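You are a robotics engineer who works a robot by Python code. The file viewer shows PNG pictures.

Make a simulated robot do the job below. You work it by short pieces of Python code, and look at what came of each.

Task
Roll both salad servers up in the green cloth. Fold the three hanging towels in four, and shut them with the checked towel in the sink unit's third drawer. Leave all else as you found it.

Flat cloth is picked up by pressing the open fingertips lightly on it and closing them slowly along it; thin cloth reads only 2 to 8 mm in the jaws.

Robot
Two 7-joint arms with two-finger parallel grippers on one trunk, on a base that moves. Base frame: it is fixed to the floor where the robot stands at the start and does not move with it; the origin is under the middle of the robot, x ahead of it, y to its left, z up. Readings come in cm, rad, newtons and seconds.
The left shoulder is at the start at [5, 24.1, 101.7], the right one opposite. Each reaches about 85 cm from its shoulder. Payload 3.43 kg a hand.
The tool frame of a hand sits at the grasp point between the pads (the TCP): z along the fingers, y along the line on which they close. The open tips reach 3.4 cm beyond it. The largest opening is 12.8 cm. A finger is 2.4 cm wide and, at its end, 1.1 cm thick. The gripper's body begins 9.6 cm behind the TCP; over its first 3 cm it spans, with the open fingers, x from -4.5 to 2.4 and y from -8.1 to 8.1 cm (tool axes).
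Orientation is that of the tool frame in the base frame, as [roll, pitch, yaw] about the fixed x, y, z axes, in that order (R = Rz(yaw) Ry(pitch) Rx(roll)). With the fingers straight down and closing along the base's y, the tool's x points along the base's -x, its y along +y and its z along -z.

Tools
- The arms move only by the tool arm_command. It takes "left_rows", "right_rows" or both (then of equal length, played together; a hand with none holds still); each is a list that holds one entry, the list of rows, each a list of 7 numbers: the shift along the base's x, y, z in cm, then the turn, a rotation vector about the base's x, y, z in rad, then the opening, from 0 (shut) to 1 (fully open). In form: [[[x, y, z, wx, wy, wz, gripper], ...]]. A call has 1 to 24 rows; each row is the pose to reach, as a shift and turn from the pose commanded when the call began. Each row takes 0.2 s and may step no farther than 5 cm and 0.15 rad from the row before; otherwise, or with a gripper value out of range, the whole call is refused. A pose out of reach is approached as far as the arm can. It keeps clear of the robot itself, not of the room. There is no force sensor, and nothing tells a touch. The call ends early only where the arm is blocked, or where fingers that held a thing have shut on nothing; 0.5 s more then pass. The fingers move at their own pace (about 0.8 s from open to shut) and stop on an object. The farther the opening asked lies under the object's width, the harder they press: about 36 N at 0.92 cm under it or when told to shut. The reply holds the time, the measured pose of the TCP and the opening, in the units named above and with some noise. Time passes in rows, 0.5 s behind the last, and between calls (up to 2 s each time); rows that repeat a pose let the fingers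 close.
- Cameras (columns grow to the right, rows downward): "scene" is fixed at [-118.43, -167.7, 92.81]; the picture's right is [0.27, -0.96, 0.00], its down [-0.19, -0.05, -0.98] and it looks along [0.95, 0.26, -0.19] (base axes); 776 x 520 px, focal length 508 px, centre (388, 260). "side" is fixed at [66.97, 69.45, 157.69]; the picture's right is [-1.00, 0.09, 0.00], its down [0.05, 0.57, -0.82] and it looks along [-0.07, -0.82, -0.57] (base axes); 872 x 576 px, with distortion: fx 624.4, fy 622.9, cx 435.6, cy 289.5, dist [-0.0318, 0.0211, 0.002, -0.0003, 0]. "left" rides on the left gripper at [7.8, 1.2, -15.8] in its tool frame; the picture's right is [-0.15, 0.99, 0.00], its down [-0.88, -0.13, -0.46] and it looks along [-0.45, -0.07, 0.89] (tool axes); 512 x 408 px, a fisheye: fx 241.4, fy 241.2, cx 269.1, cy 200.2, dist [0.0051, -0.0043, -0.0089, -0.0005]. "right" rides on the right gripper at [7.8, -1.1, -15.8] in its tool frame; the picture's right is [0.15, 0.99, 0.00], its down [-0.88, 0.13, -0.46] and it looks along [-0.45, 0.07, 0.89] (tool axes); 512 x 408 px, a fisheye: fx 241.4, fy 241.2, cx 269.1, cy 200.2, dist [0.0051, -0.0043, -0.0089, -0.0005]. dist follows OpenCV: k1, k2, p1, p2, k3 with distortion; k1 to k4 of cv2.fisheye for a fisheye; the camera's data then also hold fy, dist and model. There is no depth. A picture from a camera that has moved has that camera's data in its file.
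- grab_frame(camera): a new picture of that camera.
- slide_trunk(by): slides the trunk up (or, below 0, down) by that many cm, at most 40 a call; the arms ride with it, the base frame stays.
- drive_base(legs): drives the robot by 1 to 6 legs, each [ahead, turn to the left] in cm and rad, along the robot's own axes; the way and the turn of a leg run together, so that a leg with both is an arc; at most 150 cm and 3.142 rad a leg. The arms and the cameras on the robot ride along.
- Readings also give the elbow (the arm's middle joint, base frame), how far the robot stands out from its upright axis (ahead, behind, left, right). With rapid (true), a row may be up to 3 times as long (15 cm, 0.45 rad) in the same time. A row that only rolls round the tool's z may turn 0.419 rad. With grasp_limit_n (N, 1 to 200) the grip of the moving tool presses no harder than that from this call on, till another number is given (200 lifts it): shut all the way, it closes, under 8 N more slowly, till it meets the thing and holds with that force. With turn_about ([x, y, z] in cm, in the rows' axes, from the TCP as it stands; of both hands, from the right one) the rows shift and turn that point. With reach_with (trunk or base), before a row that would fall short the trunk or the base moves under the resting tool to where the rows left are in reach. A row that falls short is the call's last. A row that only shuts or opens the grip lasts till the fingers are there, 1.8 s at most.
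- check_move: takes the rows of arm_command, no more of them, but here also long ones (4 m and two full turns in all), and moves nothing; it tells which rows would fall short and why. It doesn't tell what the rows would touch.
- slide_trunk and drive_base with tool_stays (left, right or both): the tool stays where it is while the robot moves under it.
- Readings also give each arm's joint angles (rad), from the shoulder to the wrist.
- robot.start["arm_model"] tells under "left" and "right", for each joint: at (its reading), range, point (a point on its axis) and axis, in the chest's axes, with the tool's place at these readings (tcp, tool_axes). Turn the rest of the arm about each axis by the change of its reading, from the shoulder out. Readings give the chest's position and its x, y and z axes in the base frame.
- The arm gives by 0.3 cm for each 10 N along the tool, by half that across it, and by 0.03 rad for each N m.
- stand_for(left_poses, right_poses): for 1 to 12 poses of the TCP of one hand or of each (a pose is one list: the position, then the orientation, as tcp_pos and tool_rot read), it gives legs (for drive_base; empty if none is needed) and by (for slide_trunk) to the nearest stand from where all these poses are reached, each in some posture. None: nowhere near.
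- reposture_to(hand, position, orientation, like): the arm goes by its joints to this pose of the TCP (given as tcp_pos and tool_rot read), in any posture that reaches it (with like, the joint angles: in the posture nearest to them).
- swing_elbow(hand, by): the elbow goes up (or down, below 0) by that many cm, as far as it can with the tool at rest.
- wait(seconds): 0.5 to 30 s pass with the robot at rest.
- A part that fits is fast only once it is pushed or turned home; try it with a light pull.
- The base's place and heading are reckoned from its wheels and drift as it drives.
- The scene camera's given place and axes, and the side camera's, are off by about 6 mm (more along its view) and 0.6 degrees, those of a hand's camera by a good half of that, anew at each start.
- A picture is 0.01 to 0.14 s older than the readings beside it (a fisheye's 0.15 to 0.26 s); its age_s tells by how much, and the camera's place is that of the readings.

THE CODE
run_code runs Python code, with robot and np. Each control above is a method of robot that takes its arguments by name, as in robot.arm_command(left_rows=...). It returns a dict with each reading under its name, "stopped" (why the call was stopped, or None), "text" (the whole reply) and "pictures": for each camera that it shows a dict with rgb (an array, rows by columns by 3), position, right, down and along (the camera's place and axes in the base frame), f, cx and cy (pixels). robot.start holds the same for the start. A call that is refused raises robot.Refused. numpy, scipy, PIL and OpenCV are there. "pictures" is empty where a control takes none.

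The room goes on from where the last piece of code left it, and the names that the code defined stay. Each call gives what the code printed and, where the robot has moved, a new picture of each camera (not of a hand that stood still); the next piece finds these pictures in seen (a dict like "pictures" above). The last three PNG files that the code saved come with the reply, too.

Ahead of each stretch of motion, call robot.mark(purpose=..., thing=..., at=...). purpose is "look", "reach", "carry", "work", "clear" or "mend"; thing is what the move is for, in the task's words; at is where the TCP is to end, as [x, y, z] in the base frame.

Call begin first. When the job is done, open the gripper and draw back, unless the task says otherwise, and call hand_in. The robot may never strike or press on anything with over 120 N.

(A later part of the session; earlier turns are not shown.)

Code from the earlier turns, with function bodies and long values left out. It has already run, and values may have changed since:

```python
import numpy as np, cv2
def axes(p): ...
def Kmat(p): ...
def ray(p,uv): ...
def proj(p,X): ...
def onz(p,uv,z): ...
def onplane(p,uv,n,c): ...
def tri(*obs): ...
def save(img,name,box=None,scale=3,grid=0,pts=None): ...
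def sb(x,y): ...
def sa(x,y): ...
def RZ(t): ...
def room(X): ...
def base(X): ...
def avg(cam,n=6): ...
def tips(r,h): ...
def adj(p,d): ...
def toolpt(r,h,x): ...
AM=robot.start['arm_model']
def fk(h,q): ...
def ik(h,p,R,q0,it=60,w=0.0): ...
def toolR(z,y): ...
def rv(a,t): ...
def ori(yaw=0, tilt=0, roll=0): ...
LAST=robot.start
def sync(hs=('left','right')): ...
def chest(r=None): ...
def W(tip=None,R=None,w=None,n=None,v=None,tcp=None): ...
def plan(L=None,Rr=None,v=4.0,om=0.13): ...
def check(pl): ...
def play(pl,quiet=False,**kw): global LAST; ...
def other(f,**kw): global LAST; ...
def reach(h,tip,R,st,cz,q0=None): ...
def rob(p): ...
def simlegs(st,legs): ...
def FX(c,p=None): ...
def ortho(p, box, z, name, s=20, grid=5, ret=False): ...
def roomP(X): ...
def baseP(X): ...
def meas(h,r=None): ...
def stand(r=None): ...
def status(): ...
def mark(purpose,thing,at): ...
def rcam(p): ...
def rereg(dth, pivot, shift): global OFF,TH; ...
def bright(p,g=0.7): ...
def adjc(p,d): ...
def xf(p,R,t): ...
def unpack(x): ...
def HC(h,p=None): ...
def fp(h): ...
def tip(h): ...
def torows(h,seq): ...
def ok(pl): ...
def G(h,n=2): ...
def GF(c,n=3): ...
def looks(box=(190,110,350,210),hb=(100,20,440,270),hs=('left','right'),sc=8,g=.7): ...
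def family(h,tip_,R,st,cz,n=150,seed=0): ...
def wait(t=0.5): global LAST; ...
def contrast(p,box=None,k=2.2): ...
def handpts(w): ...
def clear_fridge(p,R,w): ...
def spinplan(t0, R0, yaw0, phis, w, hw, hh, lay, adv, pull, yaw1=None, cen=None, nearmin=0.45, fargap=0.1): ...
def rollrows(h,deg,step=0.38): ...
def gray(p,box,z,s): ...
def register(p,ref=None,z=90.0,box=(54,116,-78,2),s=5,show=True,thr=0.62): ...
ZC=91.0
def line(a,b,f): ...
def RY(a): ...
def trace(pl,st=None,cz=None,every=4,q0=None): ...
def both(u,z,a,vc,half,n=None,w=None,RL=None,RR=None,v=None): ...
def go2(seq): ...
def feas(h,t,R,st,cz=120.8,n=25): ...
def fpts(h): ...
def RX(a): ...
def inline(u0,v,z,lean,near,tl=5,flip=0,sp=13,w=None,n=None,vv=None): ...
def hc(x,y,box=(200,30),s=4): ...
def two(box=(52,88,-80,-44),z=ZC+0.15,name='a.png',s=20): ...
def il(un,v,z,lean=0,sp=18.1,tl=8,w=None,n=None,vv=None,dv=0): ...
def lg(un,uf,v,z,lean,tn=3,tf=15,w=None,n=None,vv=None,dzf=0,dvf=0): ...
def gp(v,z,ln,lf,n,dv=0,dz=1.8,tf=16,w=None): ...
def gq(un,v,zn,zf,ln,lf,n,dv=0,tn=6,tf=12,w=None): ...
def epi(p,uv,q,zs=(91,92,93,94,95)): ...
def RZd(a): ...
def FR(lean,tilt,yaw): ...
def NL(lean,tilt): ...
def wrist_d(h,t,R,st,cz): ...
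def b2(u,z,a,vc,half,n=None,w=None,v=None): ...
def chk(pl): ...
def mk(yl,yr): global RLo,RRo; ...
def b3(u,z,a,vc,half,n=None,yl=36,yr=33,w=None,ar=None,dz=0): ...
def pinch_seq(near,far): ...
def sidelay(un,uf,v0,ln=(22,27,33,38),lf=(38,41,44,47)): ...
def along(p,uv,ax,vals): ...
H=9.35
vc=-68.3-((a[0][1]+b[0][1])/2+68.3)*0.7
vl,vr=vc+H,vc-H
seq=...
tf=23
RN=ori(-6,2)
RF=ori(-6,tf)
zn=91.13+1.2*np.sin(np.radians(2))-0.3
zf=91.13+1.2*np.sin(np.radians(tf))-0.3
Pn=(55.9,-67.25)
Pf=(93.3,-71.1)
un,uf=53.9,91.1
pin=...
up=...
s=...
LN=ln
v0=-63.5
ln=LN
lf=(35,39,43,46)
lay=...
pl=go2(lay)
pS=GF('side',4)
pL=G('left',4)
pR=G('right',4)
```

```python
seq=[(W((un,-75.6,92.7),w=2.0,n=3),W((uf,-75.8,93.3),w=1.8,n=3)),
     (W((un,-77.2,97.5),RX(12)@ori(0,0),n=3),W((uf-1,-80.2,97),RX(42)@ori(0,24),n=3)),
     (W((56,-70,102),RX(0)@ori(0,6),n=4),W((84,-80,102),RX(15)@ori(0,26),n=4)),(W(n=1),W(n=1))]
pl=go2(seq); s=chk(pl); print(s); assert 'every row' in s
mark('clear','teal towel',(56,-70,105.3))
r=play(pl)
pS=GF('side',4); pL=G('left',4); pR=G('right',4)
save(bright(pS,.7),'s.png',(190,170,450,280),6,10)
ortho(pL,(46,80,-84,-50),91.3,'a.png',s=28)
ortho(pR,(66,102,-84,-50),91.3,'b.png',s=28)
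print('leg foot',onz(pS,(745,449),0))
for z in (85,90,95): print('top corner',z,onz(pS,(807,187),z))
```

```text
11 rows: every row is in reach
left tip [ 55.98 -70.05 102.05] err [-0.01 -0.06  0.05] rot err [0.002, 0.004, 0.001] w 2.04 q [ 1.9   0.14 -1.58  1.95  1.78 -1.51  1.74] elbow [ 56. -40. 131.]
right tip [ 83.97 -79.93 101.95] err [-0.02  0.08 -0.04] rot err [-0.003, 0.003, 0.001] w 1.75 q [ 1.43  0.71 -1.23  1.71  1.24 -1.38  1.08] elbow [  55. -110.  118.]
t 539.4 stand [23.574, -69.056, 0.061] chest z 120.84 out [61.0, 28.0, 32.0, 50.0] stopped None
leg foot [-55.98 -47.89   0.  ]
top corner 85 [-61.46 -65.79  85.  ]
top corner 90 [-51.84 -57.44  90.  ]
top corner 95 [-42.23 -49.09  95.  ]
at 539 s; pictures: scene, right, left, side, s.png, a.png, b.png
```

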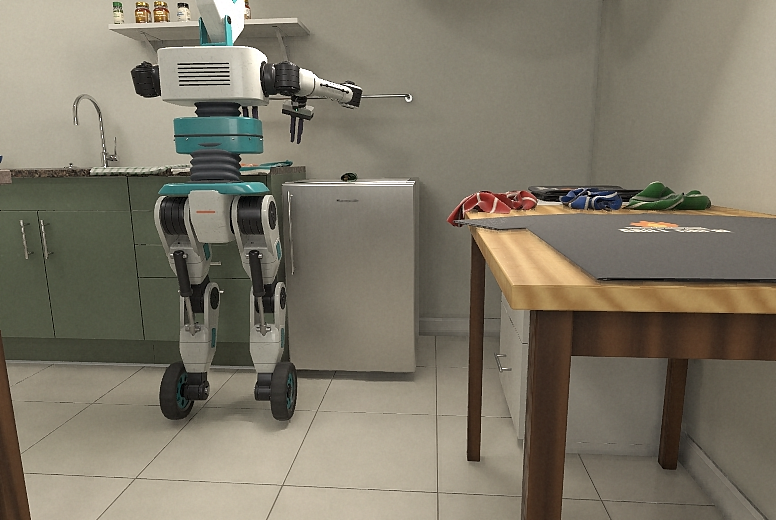

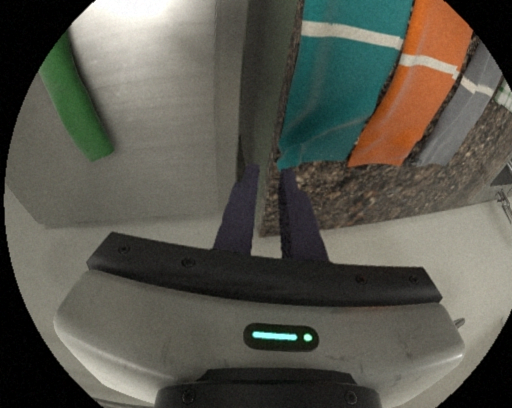

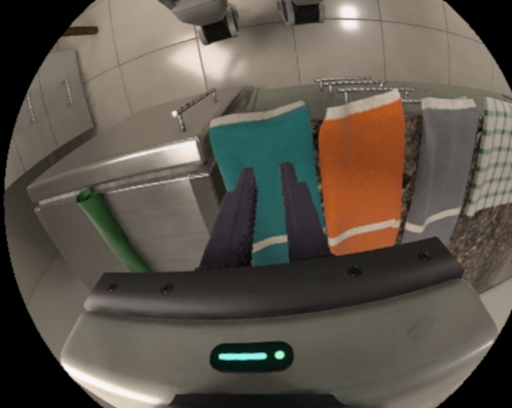

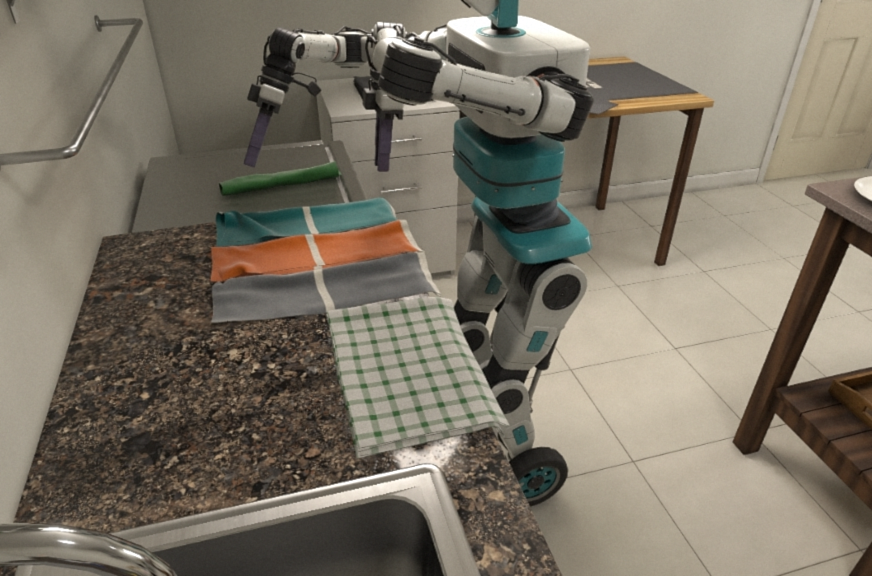

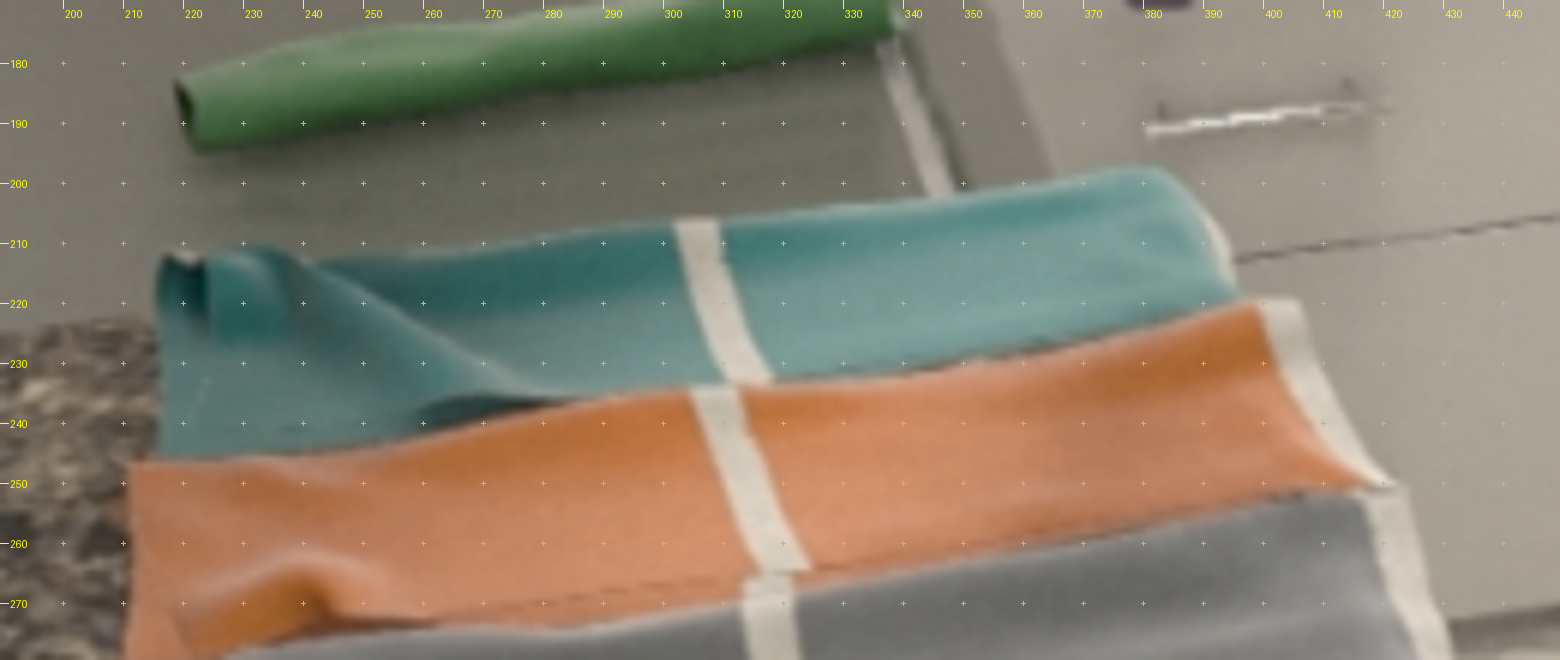

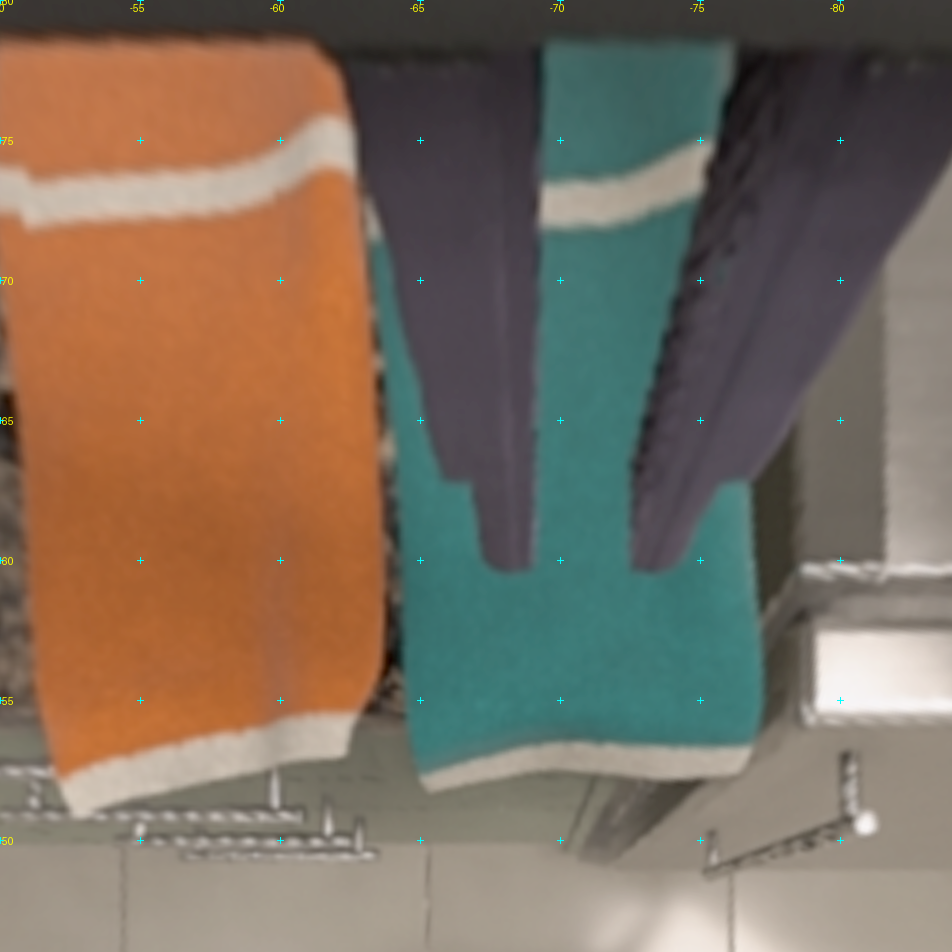

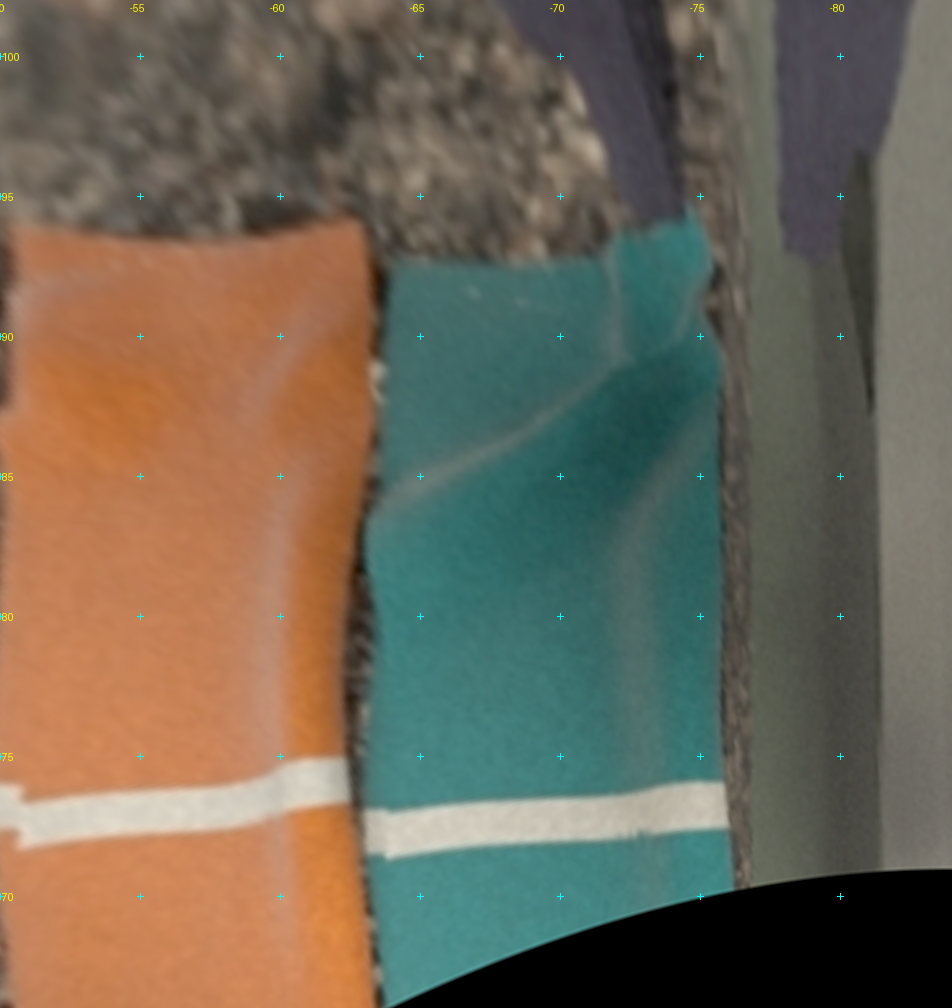

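```python
import inspect
print(status()); print(stand())
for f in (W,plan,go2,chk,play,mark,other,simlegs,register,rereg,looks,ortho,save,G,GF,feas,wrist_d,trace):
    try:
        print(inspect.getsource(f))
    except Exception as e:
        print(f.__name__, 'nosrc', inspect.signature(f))
```

```text
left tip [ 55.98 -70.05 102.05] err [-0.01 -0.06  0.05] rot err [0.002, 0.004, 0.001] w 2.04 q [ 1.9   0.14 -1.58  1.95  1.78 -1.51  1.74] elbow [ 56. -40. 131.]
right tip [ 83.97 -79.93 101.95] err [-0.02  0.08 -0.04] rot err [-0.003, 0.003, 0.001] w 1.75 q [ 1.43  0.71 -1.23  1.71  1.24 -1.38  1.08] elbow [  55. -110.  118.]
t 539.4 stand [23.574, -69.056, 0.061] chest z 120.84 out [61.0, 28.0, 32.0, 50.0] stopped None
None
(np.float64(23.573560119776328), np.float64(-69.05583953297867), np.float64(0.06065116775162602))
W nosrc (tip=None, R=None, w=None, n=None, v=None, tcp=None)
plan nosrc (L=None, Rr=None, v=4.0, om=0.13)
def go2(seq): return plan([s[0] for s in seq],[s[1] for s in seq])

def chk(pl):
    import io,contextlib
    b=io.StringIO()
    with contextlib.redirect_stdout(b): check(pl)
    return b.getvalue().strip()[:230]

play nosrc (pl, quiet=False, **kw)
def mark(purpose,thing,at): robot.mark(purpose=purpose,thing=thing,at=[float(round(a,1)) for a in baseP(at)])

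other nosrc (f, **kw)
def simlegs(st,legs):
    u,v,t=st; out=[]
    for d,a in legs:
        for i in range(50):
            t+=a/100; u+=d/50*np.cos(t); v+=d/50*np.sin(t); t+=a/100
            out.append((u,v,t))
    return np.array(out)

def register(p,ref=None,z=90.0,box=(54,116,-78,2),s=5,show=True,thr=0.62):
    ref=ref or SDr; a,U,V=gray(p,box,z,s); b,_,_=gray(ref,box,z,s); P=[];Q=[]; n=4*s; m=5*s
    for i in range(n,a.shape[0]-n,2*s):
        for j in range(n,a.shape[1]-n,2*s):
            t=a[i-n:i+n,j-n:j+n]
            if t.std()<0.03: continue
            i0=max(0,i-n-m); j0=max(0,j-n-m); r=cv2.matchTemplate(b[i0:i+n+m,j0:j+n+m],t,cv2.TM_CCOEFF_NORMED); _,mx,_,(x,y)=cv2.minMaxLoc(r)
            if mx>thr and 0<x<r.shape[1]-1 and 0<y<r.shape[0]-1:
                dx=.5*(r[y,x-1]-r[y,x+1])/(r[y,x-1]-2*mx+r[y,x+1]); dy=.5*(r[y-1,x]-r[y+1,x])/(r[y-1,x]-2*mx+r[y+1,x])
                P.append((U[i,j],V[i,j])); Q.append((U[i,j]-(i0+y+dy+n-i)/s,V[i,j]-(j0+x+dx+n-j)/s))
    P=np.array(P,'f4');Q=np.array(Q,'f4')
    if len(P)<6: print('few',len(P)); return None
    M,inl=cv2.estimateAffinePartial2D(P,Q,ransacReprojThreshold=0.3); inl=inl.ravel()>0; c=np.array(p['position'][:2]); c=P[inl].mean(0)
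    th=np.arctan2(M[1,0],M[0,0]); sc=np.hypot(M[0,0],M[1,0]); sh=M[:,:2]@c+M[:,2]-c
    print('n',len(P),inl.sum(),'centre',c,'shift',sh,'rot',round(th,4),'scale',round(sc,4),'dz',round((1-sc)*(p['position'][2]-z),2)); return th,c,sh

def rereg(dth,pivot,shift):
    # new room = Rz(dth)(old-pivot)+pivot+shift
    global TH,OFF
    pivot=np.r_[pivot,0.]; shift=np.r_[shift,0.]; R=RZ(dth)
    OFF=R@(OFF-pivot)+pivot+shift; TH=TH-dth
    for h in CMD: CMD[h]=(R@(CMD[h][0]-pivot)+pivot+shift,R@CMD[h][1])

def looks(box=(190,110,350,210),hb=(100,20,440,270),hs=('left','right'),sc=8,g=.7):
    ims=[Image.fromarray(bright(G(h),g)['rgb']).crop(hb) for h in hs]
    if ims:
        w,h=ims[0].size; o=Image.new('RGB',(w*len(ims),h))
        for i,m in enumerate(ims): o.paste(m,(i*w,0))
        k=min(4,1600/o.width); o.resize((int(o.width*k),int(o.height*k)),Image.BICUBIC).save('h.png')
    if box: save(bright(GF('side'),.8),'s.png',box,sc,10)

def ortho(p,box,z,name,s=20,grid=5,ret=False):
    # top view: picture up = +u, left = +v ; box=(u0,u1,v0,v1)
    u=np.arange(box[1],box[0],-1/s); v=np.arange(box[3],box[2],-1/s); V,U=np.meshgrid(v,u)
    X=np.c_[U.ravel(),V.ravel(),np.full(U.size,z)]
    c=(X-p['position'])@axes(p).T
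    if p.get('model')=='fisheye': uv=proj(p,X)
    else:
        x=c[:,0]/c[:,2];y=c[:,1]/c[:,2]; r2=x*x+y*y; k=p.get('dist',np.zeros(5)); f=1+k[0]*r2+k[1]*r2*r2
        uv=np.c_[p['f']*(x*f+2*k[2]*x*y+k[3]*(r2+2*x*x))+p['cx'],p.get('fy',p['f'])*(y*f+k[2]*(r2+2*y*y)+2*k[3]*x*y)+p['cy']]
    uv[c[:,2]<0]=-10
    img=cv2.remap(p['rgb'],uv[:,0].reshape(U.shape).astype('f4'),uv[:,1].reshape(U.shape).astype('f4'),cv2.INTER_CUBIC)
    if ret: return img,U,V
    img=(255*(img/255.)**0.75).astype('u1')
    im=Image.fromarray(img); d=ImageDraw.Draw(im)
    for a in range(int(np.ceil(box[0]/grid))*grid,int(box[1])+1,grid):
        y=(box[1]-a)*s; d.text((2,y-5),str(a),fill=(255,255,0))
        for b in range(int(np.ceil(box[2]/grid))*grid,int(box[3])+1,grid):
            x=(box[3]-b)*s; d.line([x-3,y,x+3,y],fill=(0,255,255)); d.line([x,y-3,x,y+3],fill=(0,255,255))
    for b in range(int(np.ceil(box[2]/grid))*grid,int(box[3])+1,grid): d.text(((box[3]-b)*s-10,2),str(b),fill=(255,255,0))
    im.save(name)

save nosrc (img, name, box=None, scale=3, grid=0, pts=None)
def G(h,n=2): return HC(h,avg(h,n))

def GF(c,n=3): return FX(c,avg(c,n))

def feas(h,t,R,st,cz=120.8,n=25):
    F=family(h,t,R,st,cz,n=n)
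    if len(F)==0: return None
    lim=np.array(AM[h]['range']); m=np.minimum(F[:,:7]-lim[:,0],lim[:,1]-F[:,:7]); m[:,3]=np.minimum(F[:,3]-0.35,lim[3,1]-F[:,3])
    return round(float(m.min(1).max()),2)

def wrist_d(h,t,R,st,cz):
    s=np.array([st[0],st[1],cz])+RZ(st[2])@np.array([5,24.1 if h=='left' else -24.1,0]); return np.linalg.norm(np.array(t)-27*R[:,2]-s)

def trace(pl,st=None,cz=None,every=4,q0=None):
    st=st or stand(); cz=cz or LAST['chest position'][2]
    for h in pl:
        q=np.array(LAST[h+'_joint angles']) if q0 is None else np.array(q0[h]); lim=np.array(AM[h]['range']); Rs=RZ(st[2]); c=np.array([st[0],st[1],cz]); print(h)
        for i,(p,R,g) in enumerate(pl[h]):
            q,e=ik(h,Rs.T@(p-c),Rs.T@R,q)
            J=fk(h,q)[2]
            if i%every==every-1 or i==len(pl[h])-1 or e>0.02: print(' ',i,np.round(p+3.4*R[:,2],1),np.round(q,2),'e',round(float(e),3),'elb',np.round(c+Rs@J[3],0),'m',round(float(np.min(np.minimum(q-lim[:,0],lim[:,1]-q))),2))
at 539 s; pictures: none, as the robot has not moved
```

```python
sc=GF('scene'); sd=GF('side')
save(bright(sc,.8),'a.png',None,2)
save(bright(sd,.8),'b.png',None,2)
print({k:v for k,v in LAST.items() if k not in('text','pictures')})
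```

```text
{'stopped': None, 'time': 539.4, 'left_tcp_pos': [62.32, -59.18, 105.43], 'left_tool_rot': [3.14, 0.101, -2.951], 'left_grip_width': 2.04, 'left_joint angles': [1.895, 0.145, -1.578, 1.951, 1.785, -1.51, 1.744], 'left_elbow': [57.4, -29.8, 130.7], 'right_tcp_pos': [90.7, -64.59, 104.91], 'right_tool_rot': [2.855, 0.435, -3.075], 'right_grip_width': 1.75, 'right_joint angles': [1.428, 0.714, -1.232, 1.712, 1.236, -1.381, 1.077], 'right_elbow': [69.7, -98.5, 118.0], "left joints allow a turn about the tool's z of": [4.712, -1.92], "right joints allow a turn about the tool's z of": [2.443, -4.014], 'trunk travel left (down, up)': [-38.1, 2.0], 'robot x, y, heading': [30.64, -64.23, 0.25], 'stands out': [61.0, 28.0, 32.0, 50.0], 'chest position': [30.56, -63.98, 120.84], 'chest axes': [[0.9696, 0.2447, 0.0], [-0.2447, 0.9696, -0.0001], [0.0, 0.0001, 1.0]]}
at 539 s; pictures: a.png, b.png
```

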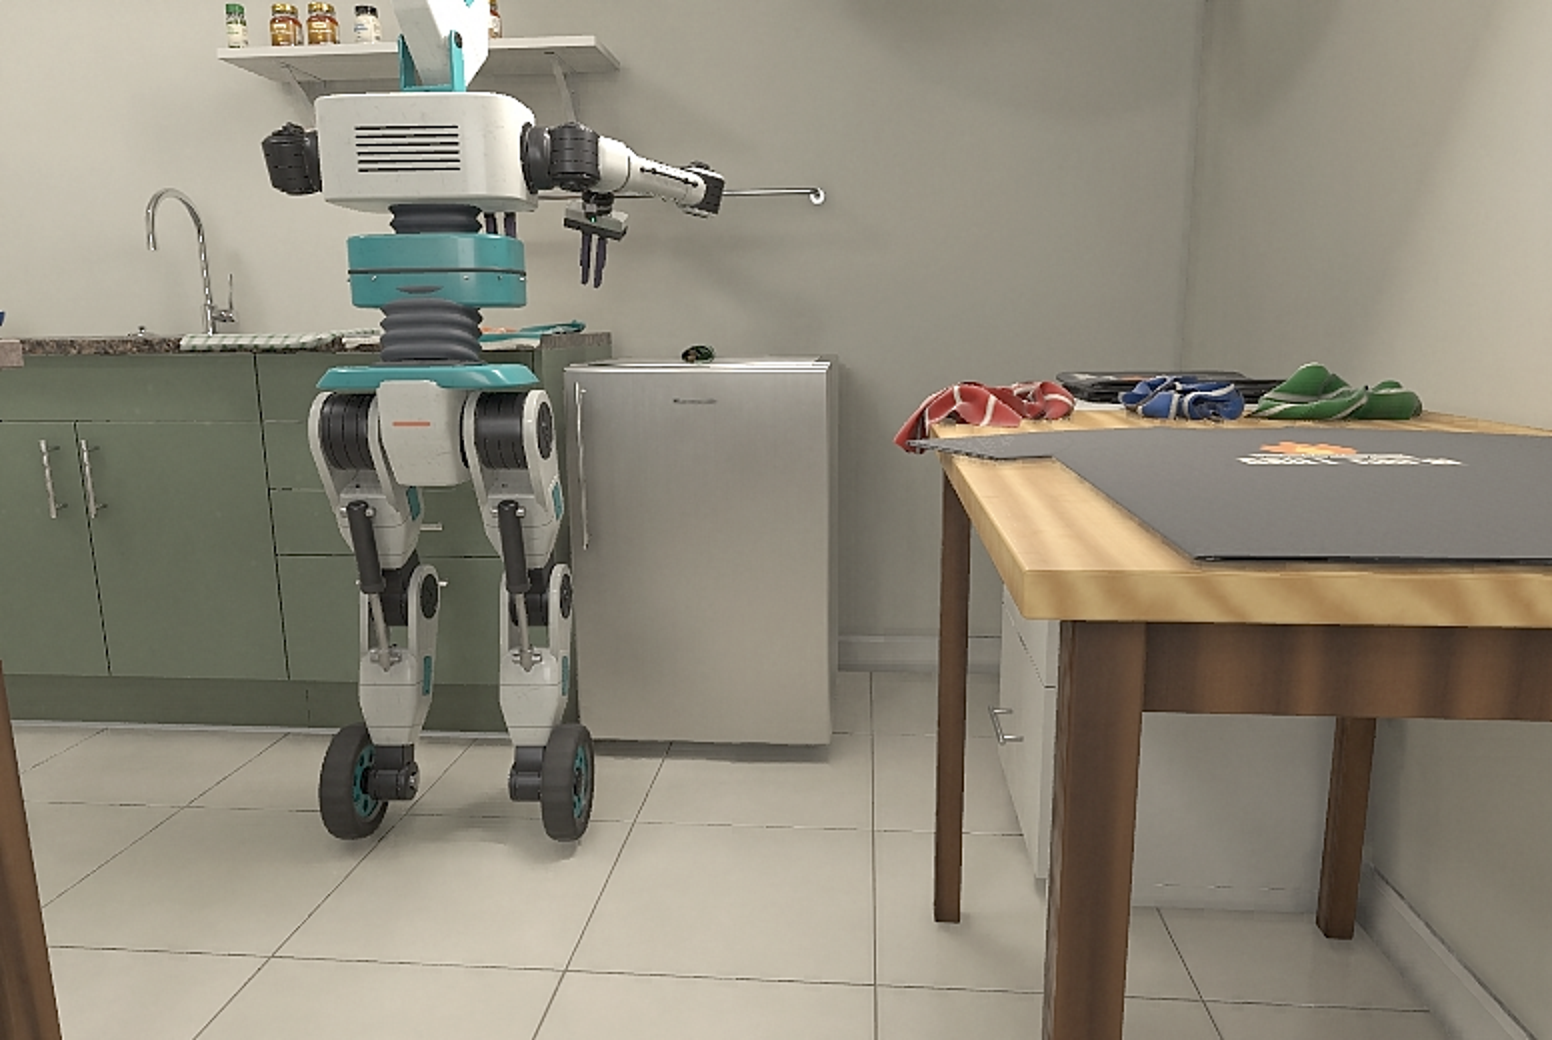

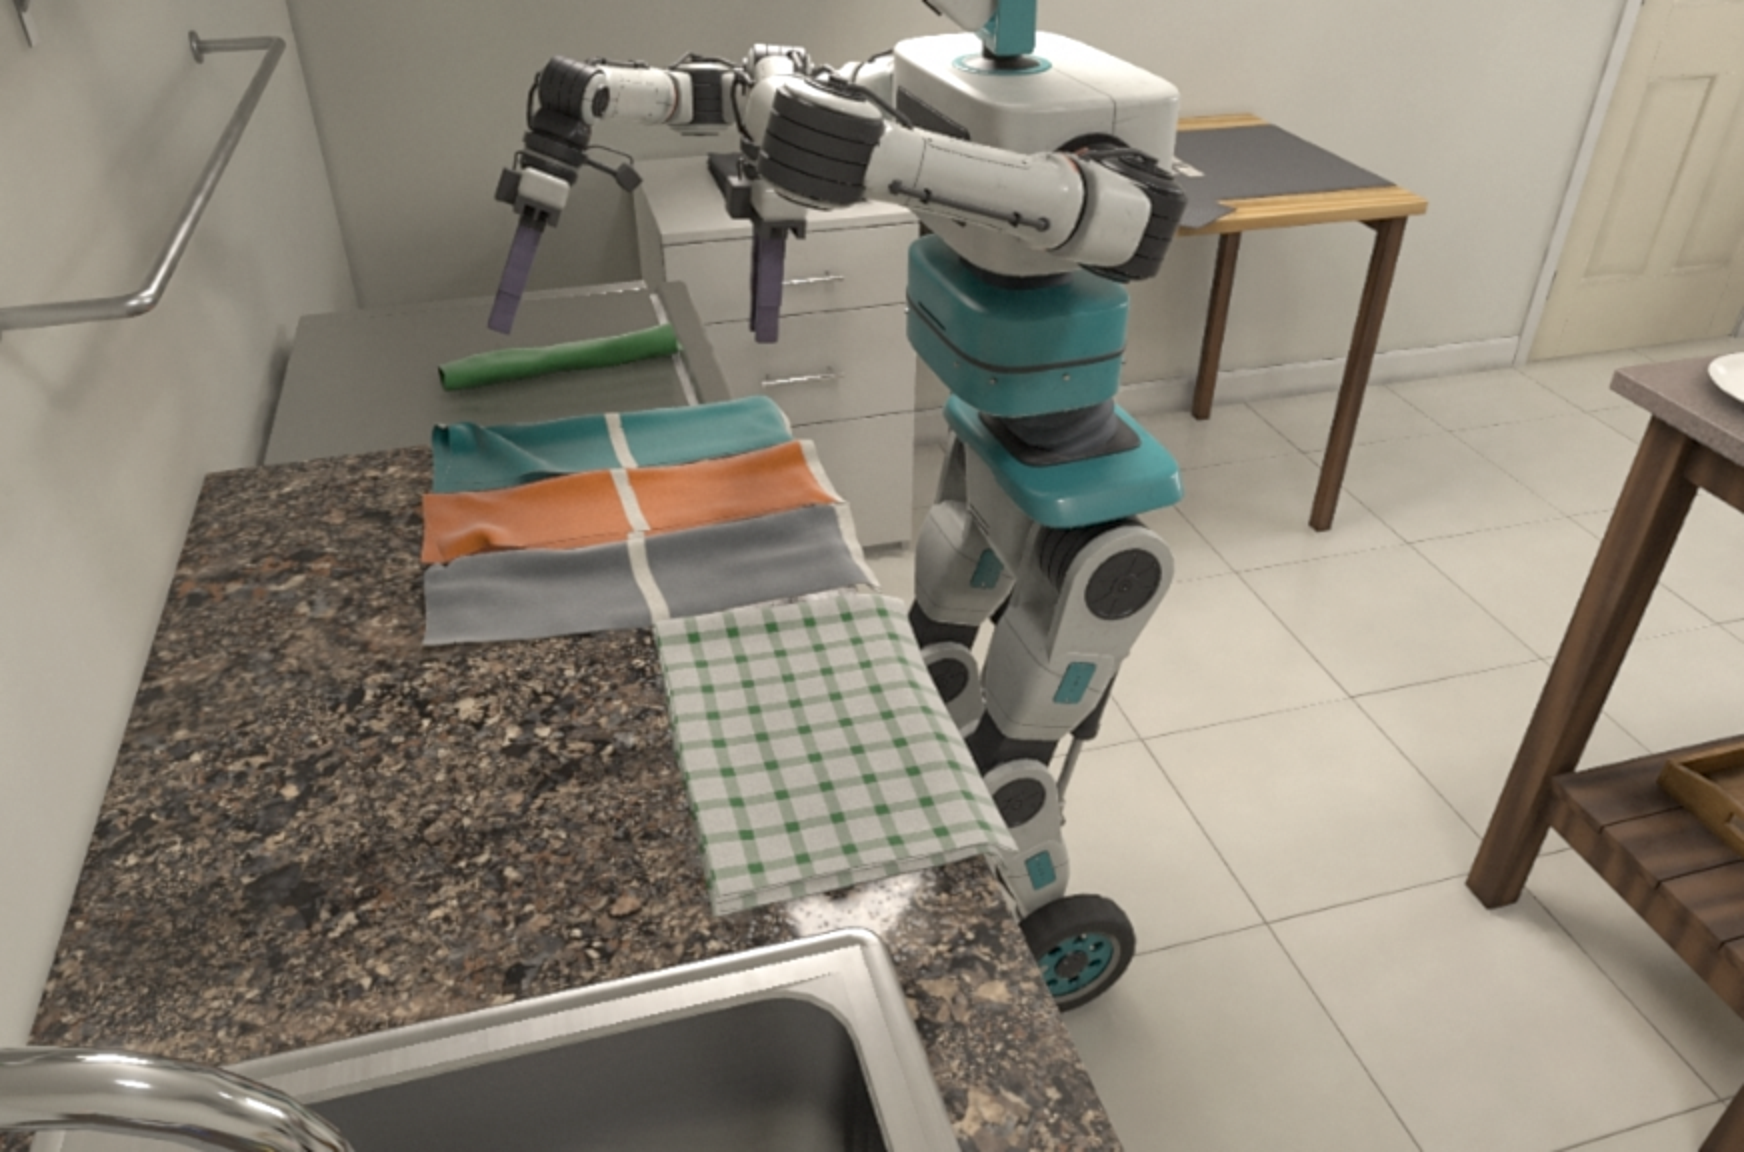

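```python
st=stand(); Rs=RZ(st[2]); c=np.array([st[0],st[1],0])
for nm,uv,y in (('hip',(1125/2,582/2),21),('knee',(1020/2,797/2),18),('wheel',(1072/2,965/2),23),('kneefront',(990/2,800/2),17),('plate FL',(1040/2,515/2),18),('plate BL',(1180/2,495/2),18),('waist FL',(975/2,395/2),15),('chestFL',(940/2,245/2),18)):
    n=Rs[:,1]; P=onplane(sd,uv,n,n@c+y); print(nm,np.round(Rs.T@(P-c),1))
save(bright(sd,.7),'b.png',(420,150,640,520),3,20)
```

```text
hip [-3.1 21.  76.7]
knee [ 6.  18.  42.7]
wheel [-2.3 23.  11.4]
kneefront [ 9.8 17.  42.5]
plate FL [ 7. 18. 86.]
plate BL [-10.7  18.   85.1]
waist FL [ 14.3  15.  100.3]
chestFL [ 20.  18. 118.]
at 539 s; pictures: b.png
```

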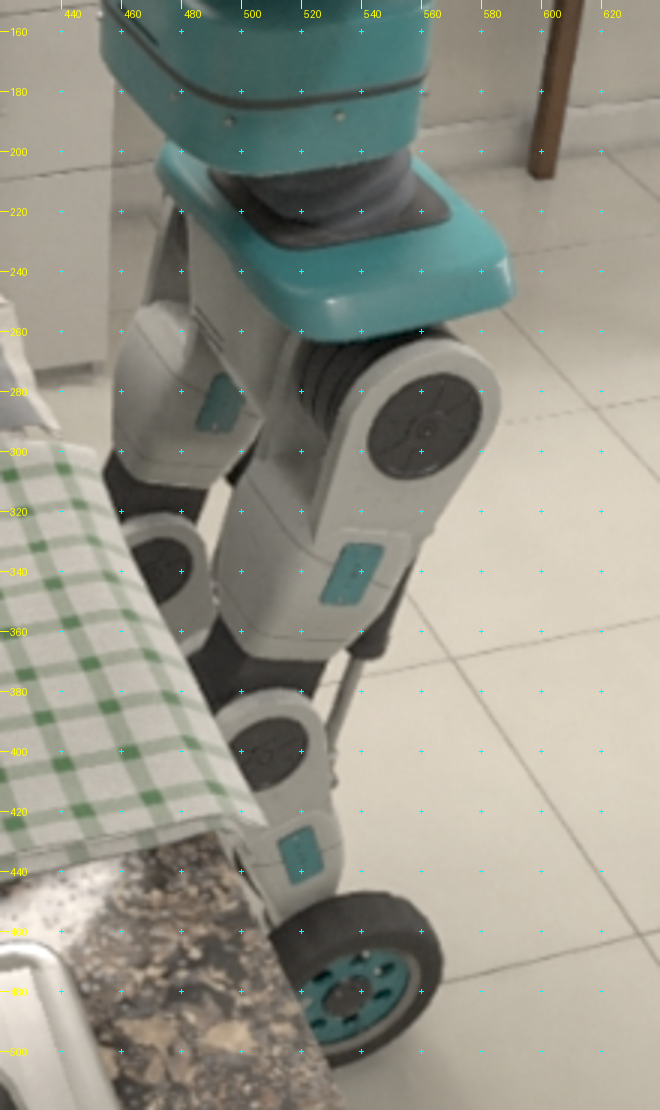

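```python
R0={'left':np.array([[0,1,0],[0,0,1],[1,0,0]],float).T,'right':np.array([[0,-1,0],[0,0,-1],[1,0,0]],float).T}
def FR(h,a,toe=15): return RY(a)@RZd(-toe if h=='left' else toe)@R0[h]
BAR=np.array([54.2,-43.6,51.7])
def hpose(h,pull,a,dv=4,toe=0):
    R=FR(h,a,toe); return BAR+np.array([-pull,dv if h=='left' else -dv,0])+1.8*R[:,2],R
for ub in (-6,-10,-14):
  for cz in (98,103,108):
    st=(ub,-43,0.)
    o=[]
    for pull,a in ((0,30),(15,45),(28,65),(38,80)):
        t,R=hpose('right',pull,a); o.append(feas('right',t,R,st,cz))
    o2=[]
    for h,t,a in (('left',(54,-4,91.3),0),('right',(54,-31.5,91.3),0),('left',(54,-66.5,91.3),0),('right',(54,-74.5,91.3),0),('left',(40,-60,118),25),('right',(40,-68,118),25),('left',(51,-58,68),40),('right',(51,-66,68),40),('left',(33,-58,49),70),('right',(33,-66,49),70),('right',(33,-48,48),70),('left',(33,-20,48),70)):
        o2.append(feas(h,np.array(t,float),FR(h,a),st,cz))
    print(ub,cz,o,o2)
```

```text
-6 98 [0.6, 0.23, 0.36, 0.24] [0.54, 0.25, 0.06, 0.38, 0.32, 0.52, 0.39, 0.47, 0.38, 0.48, 0.57, 0.51]
-6 103 [0.49, 0.74, 0.55, 0.37] [0.59, 0.29, 0.04, 0.43, 0.33, 0.35, 0.38, 0.55, 0.36, 0.63, 0.72, 0.66]
-6 108 [0.36, 0.47, 0.63, 0.51] [0.66, 0.26, 0.05, 0.51, 0.32, 0.21, 0.36, 0.67, 0.31, 0.8, 0.84, 0.84]
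-10 98 [0.42, 0.59, 0.42, 0.31] [0.67, 0.44, 0.07, 0.52, 0.31, 0.6, 0.37, 0.62, 0.37, 0.6, 0.69, 0.63]
-10 103 [0.45, 0.67, 0.61, 0.42] [0.72, 0.22, 0.02, 0.57, 0.33, 0.44, 0.34, 0.7, 0.33, 0.75, 0.84, 0.78]
-10 108 [0.01, 0.47, 0.69, 0.55] [0.8, 0.49, 0.06, 0.65, 0.33, 0.3, 0.3, 0.81, 0.28, 0.92, 0.88, 0.96]
-14 98 [0.35, 0.19, 0.51, 0.37] [0.82, 0.3, 0.05, 0.68, 0.28, 0.62, 0.32, 0.78, 0.34, 0.74, 0.81, 0.76]
-14 103 [0.18, 0.67, 0.67, 0.47] [0.87, 0.47, 0.02, 0.72, 0.32, 0.55, 0.29, 0.86, 0.29, 0.88, 0.66, 0.91]
-14 108 [None, 0.61, 0.73, 0.6] [0.95, 0.46, 0.03, 0.8, 0.33, 0.41, 0.24, 0.89, 0.21, 1.01, 0.82, 0.98]
at 539 s; pictures: none, as the robot has not moved
```

```python
for vb in (-46,-49,-52):
  for ub,cz in ((-10,103),):
    st=(ub,vb,0.)
    for hh in ('left','right'):
        o=[]
        for pull,a in ((0,30),(15,45),(28,65),(38,80)):
            t,R=hpose(hh,pull,a); o.append(feas(hh,t,R,st,cz,n=60))
        print(vb,hh,o)
    for toe in (15,25):
        o2=[]
        for h,t,a in (('left',(54,-4,91.3),0),('right',(54,-31.5,91.3),0),('left',(54,-66.5,91.3),0),('right',(54,-74.5,91.3),0),('left',(40,-60,118),25),('right',(40,-68,118),25),('left',(51,-58,68),40),('right',(51,-66,68),40),('left',(33,-58,49),70),('right',(33,-66,49),70),('right',(33,-48,48),70),('left',(33,-20,48),70)):
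            o2.append(feas(h,np.array(t,float),FR(h,a,toe),st,cz,n=60))
        print('   toe',toe,o2)
print(AM['left']['range'])
```

```text
-46 left [0.53, 0.77, 0.61, 0.43]
-46 right [0.36, 0.63, 0.54, 0.41]
   toe 15 [0.8, 0.4, 0.2, 0.53, 0.42, 0.42, 0.43, 0.69, 0.44, 0.73, 0.78, 0.8]
   toe 25 [0.98, 0.54, 0.34, 0.66, 0.55, 0.47, 0.55, 0.78, 0.53, 0.82, 0.84, 0.92]
-49 left [0.6, 0.77, 0.42, 0.45]
-49 right [0.24, 0.54, 0.53, 0.41]
   toe 15 [0.88, 0.3, 0.3, 0.5, 0.51, 0.41, 0.52, 0.68, 0.53, 0.73, 0.7, 0.84]
   toe 25 [1.08, 0.44, 0.44, 0.61, 0.64, 0.45, 0.65, 0.76, 0.64, 0.81, 0.84, 0.97]
-52 left [0.68, 0.77, 0.41, 0.4]
-52 right [-0.04, 0.44, 0.5, 0.41]
   toe 15 [0.98, 0.2, 0.39, 0.47, 0.59, 0.41, 0.62, 0.69, 0.63, 0.73, 0.68, 0.88]
   toe 25 [0.96, 0.34, 0.54, 0.57, 0.64, 0.43, 0.74, 0.75, 0.72, 0.8, 0.69, 1.03]
[[-1.15192, 2.96706], [-0.40143, 2.56563], [-2.56563, 2.56563], [0.03491, 2.51327], [-2.86234, 2.86234], [-2.00713, 2.00713], [-3.00197, 3.00197]]
at 539 s; pictures: none, as the robot has not moved
```

```python
from scipy.optimize import fsolve
SD2=GF('side',5)
st=stand()
def f(x):
    e=simlegs(st,[(-12,-x[0]-st[2]),(-x[1],0),(-12,x[0])])[-1]; return [e[0]+10,e[1]+48]
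x=fsolve(f,[0.7,20]); legs=[[-12,float(-x[0]-st[2])],[float(-x[1]),0],[-12,float(x[0])]]; print(legs)
P=simlegs(st,legs); print(P[-1], 'min dist fridge handle',np.hypot(P[:,0]-51.9,P[:,1]+84.6).min())
mark('reach','third drawer',(54.2,-43.6,51.7))
other(robot.drive_base,legs=legs); status()
```

```text
[[-12, -0.8602291622343928], [-17.163760983055546, 0], [-12, 0.7995779944827668]]
[-10. -48.  -0.] min dist fridge handle 32.51547058422623
left tip [ 22.58 -50.69 102.06] err [0. 0. 0.] rot err [0.0, 0.0, 0.0] w 2.04 q [ 1.9   0.14 -1.58  1.96  1.78 -1.51  1.75] elbow [ 25. -21. 131.]
right tip [ 49.94 -62.24 102.01] err [0. 0. 0.] rot err [0.0, 0.0, 0.0] w 1.75 q [ 1.42  0.72 -1.23  1.72  1.24 -1.38  1.08] elbow [ 20. -91. 118.]
t 545.5 stand [-9.634, -47.561, -0.004] chest z 120.84 out [61.0, 28.0, 32.0, 50.0] stopped None
left tip [ 22.58 -50.69 102.06] err [0. 0. 0.] rot err [0.0, 0.0, 0.0] w 2.04 q [ 1.9   0.14 -1.58  1.96  1.78 -1.51  1.75] elbow [ 25. -21. 131.]
right tip [ 49.94 -62.24 102.01] err [0. 0. 0.] rot err [0.0, 0.0, 0.0] w 1.75 q [ 1.42  0.72 -1.23  1.72  1.24 -1.38  1.08] elbow [ 20. -91. 118.]
t 545.5 stand [-9.634, -47.561, -0.004] chest z 120.84 out [61.0, 28.0, 32.0, 50.0] stopped None
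at 545 s; pictures: scene, right, left, side
```

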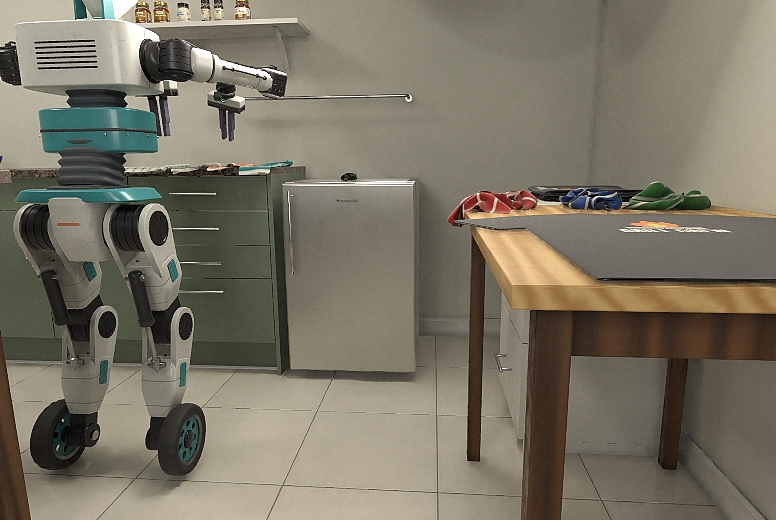

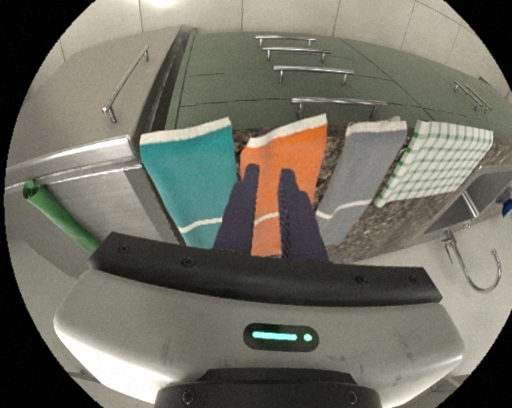

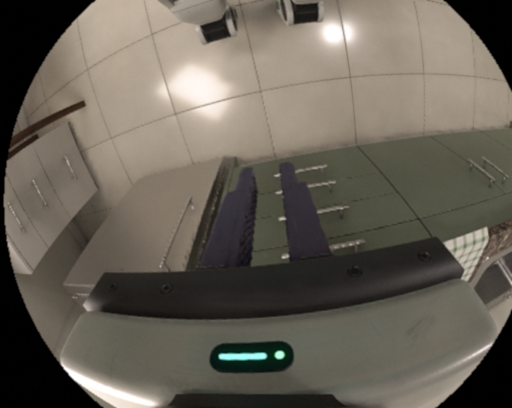

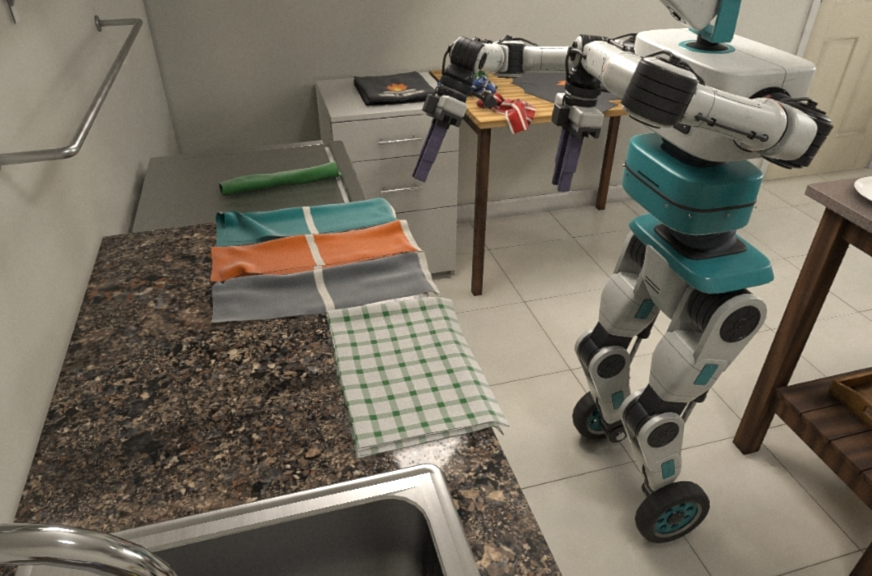

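```python
pr=G('right',4); pl_=G('left',4)
ortho(pr,(48,85,-80,2),91.5,'a.png',s=12,grid=5)
ortho(SD2,(48,85,-80,2),91.5,'b.png',s=12,grid=5)
r=register(pr,ref=SD2,z=91.4,box=(48,85,-80,2),thr=0.6)
save(bright(pr,.7),'c.png',(200,20,420,140),6,10)
```

```text
n 296 32 centre [ 66.   -15.94] shift [-0.65 -0.27] rot -0.0117 scale 0.9878 dz 0.29
at 545 s; pictures: a.png, b.png, c.png
```

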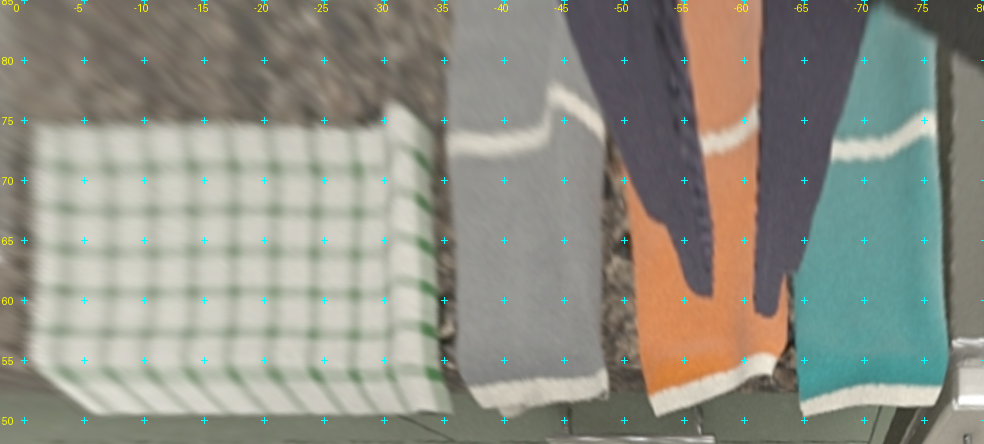

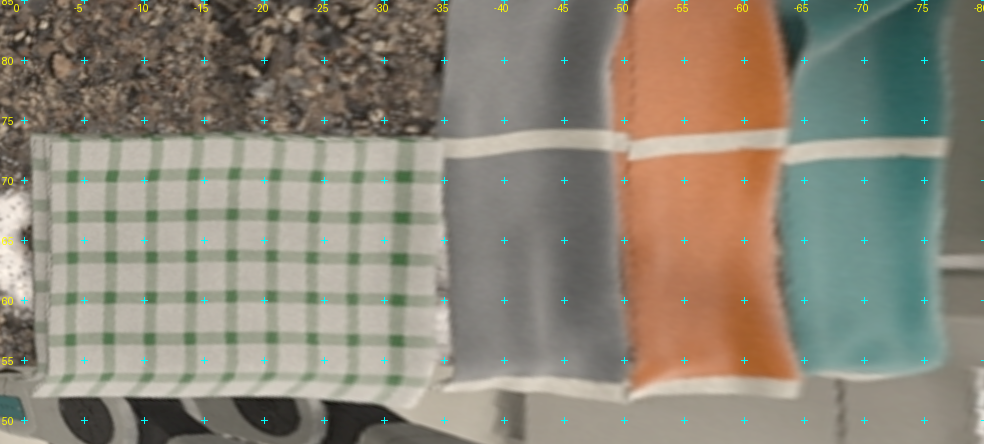

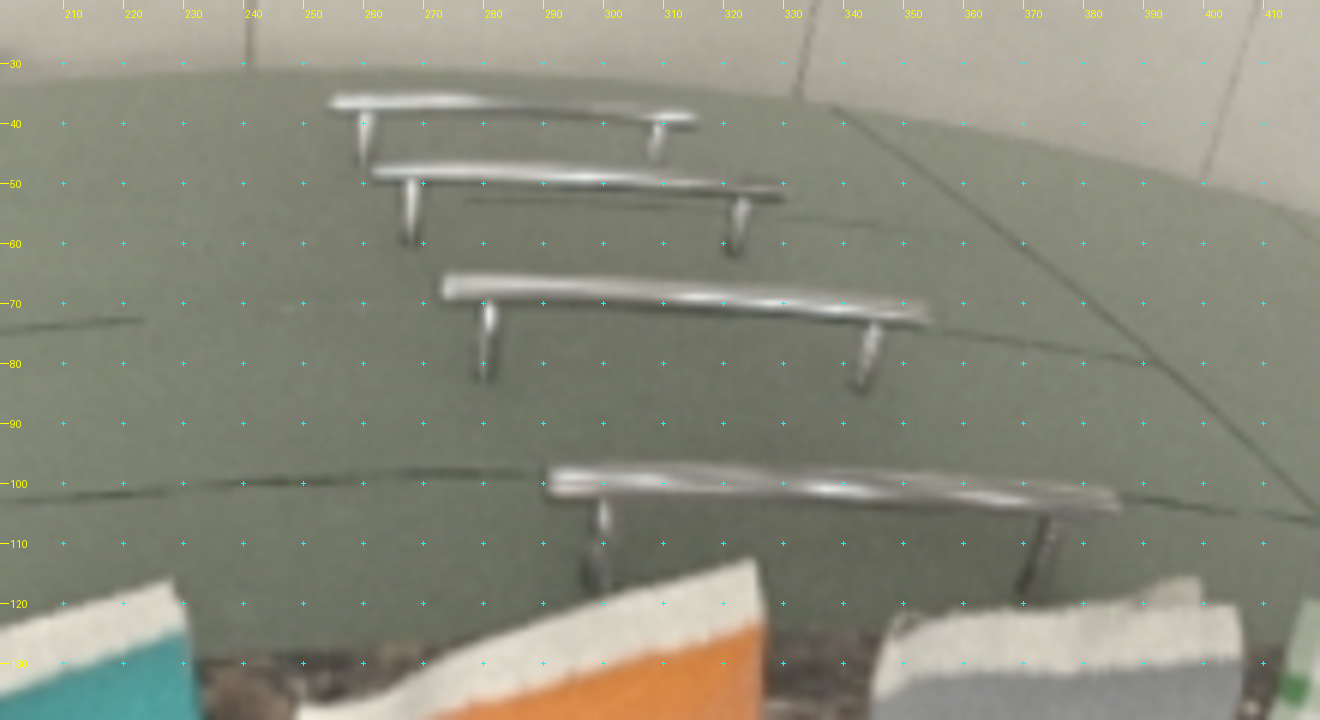

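```python
for nm,z,a,b in (('h1',81,(291,99.5),(385.5,103)),('h2',66.2,(273,67.5),(354.5,72)),('h3',51.7,(261.5,48),(330.3,52)),('h4',39.2,(254.5,36.3),(315.3,39.3))):
    print(nm,np.round(onz(pr,a,z),2),np.round(onz(pr,b,z),2))
print('posts base',onz(pr,(268,60.5),51.7),onz(pr,(322,62.5),51.7))
save(bright(pl_,.7),'c.png',(250,150,390,270),8,10)
```

```text
h1 [ 54.59 -53.77  81.  ] [ 54.42 -33.87  81.  ]
h2 [ 54.87 -53.67  66.2 ] [ 54.77 -33.4   66.2 ]
h3 [ 54.97 -53.65  51.7 ] [ 55.04 -33.67  51.7 ]
h4 [ 54.95 -53.65  39.2 ] [ 54.97 -33.66  39.2 ]
posts base [ 58.77 -51.6   51.7 ] [ 58.72 -35.56  51.7 ]
at 545 s; pictures: c.png
```

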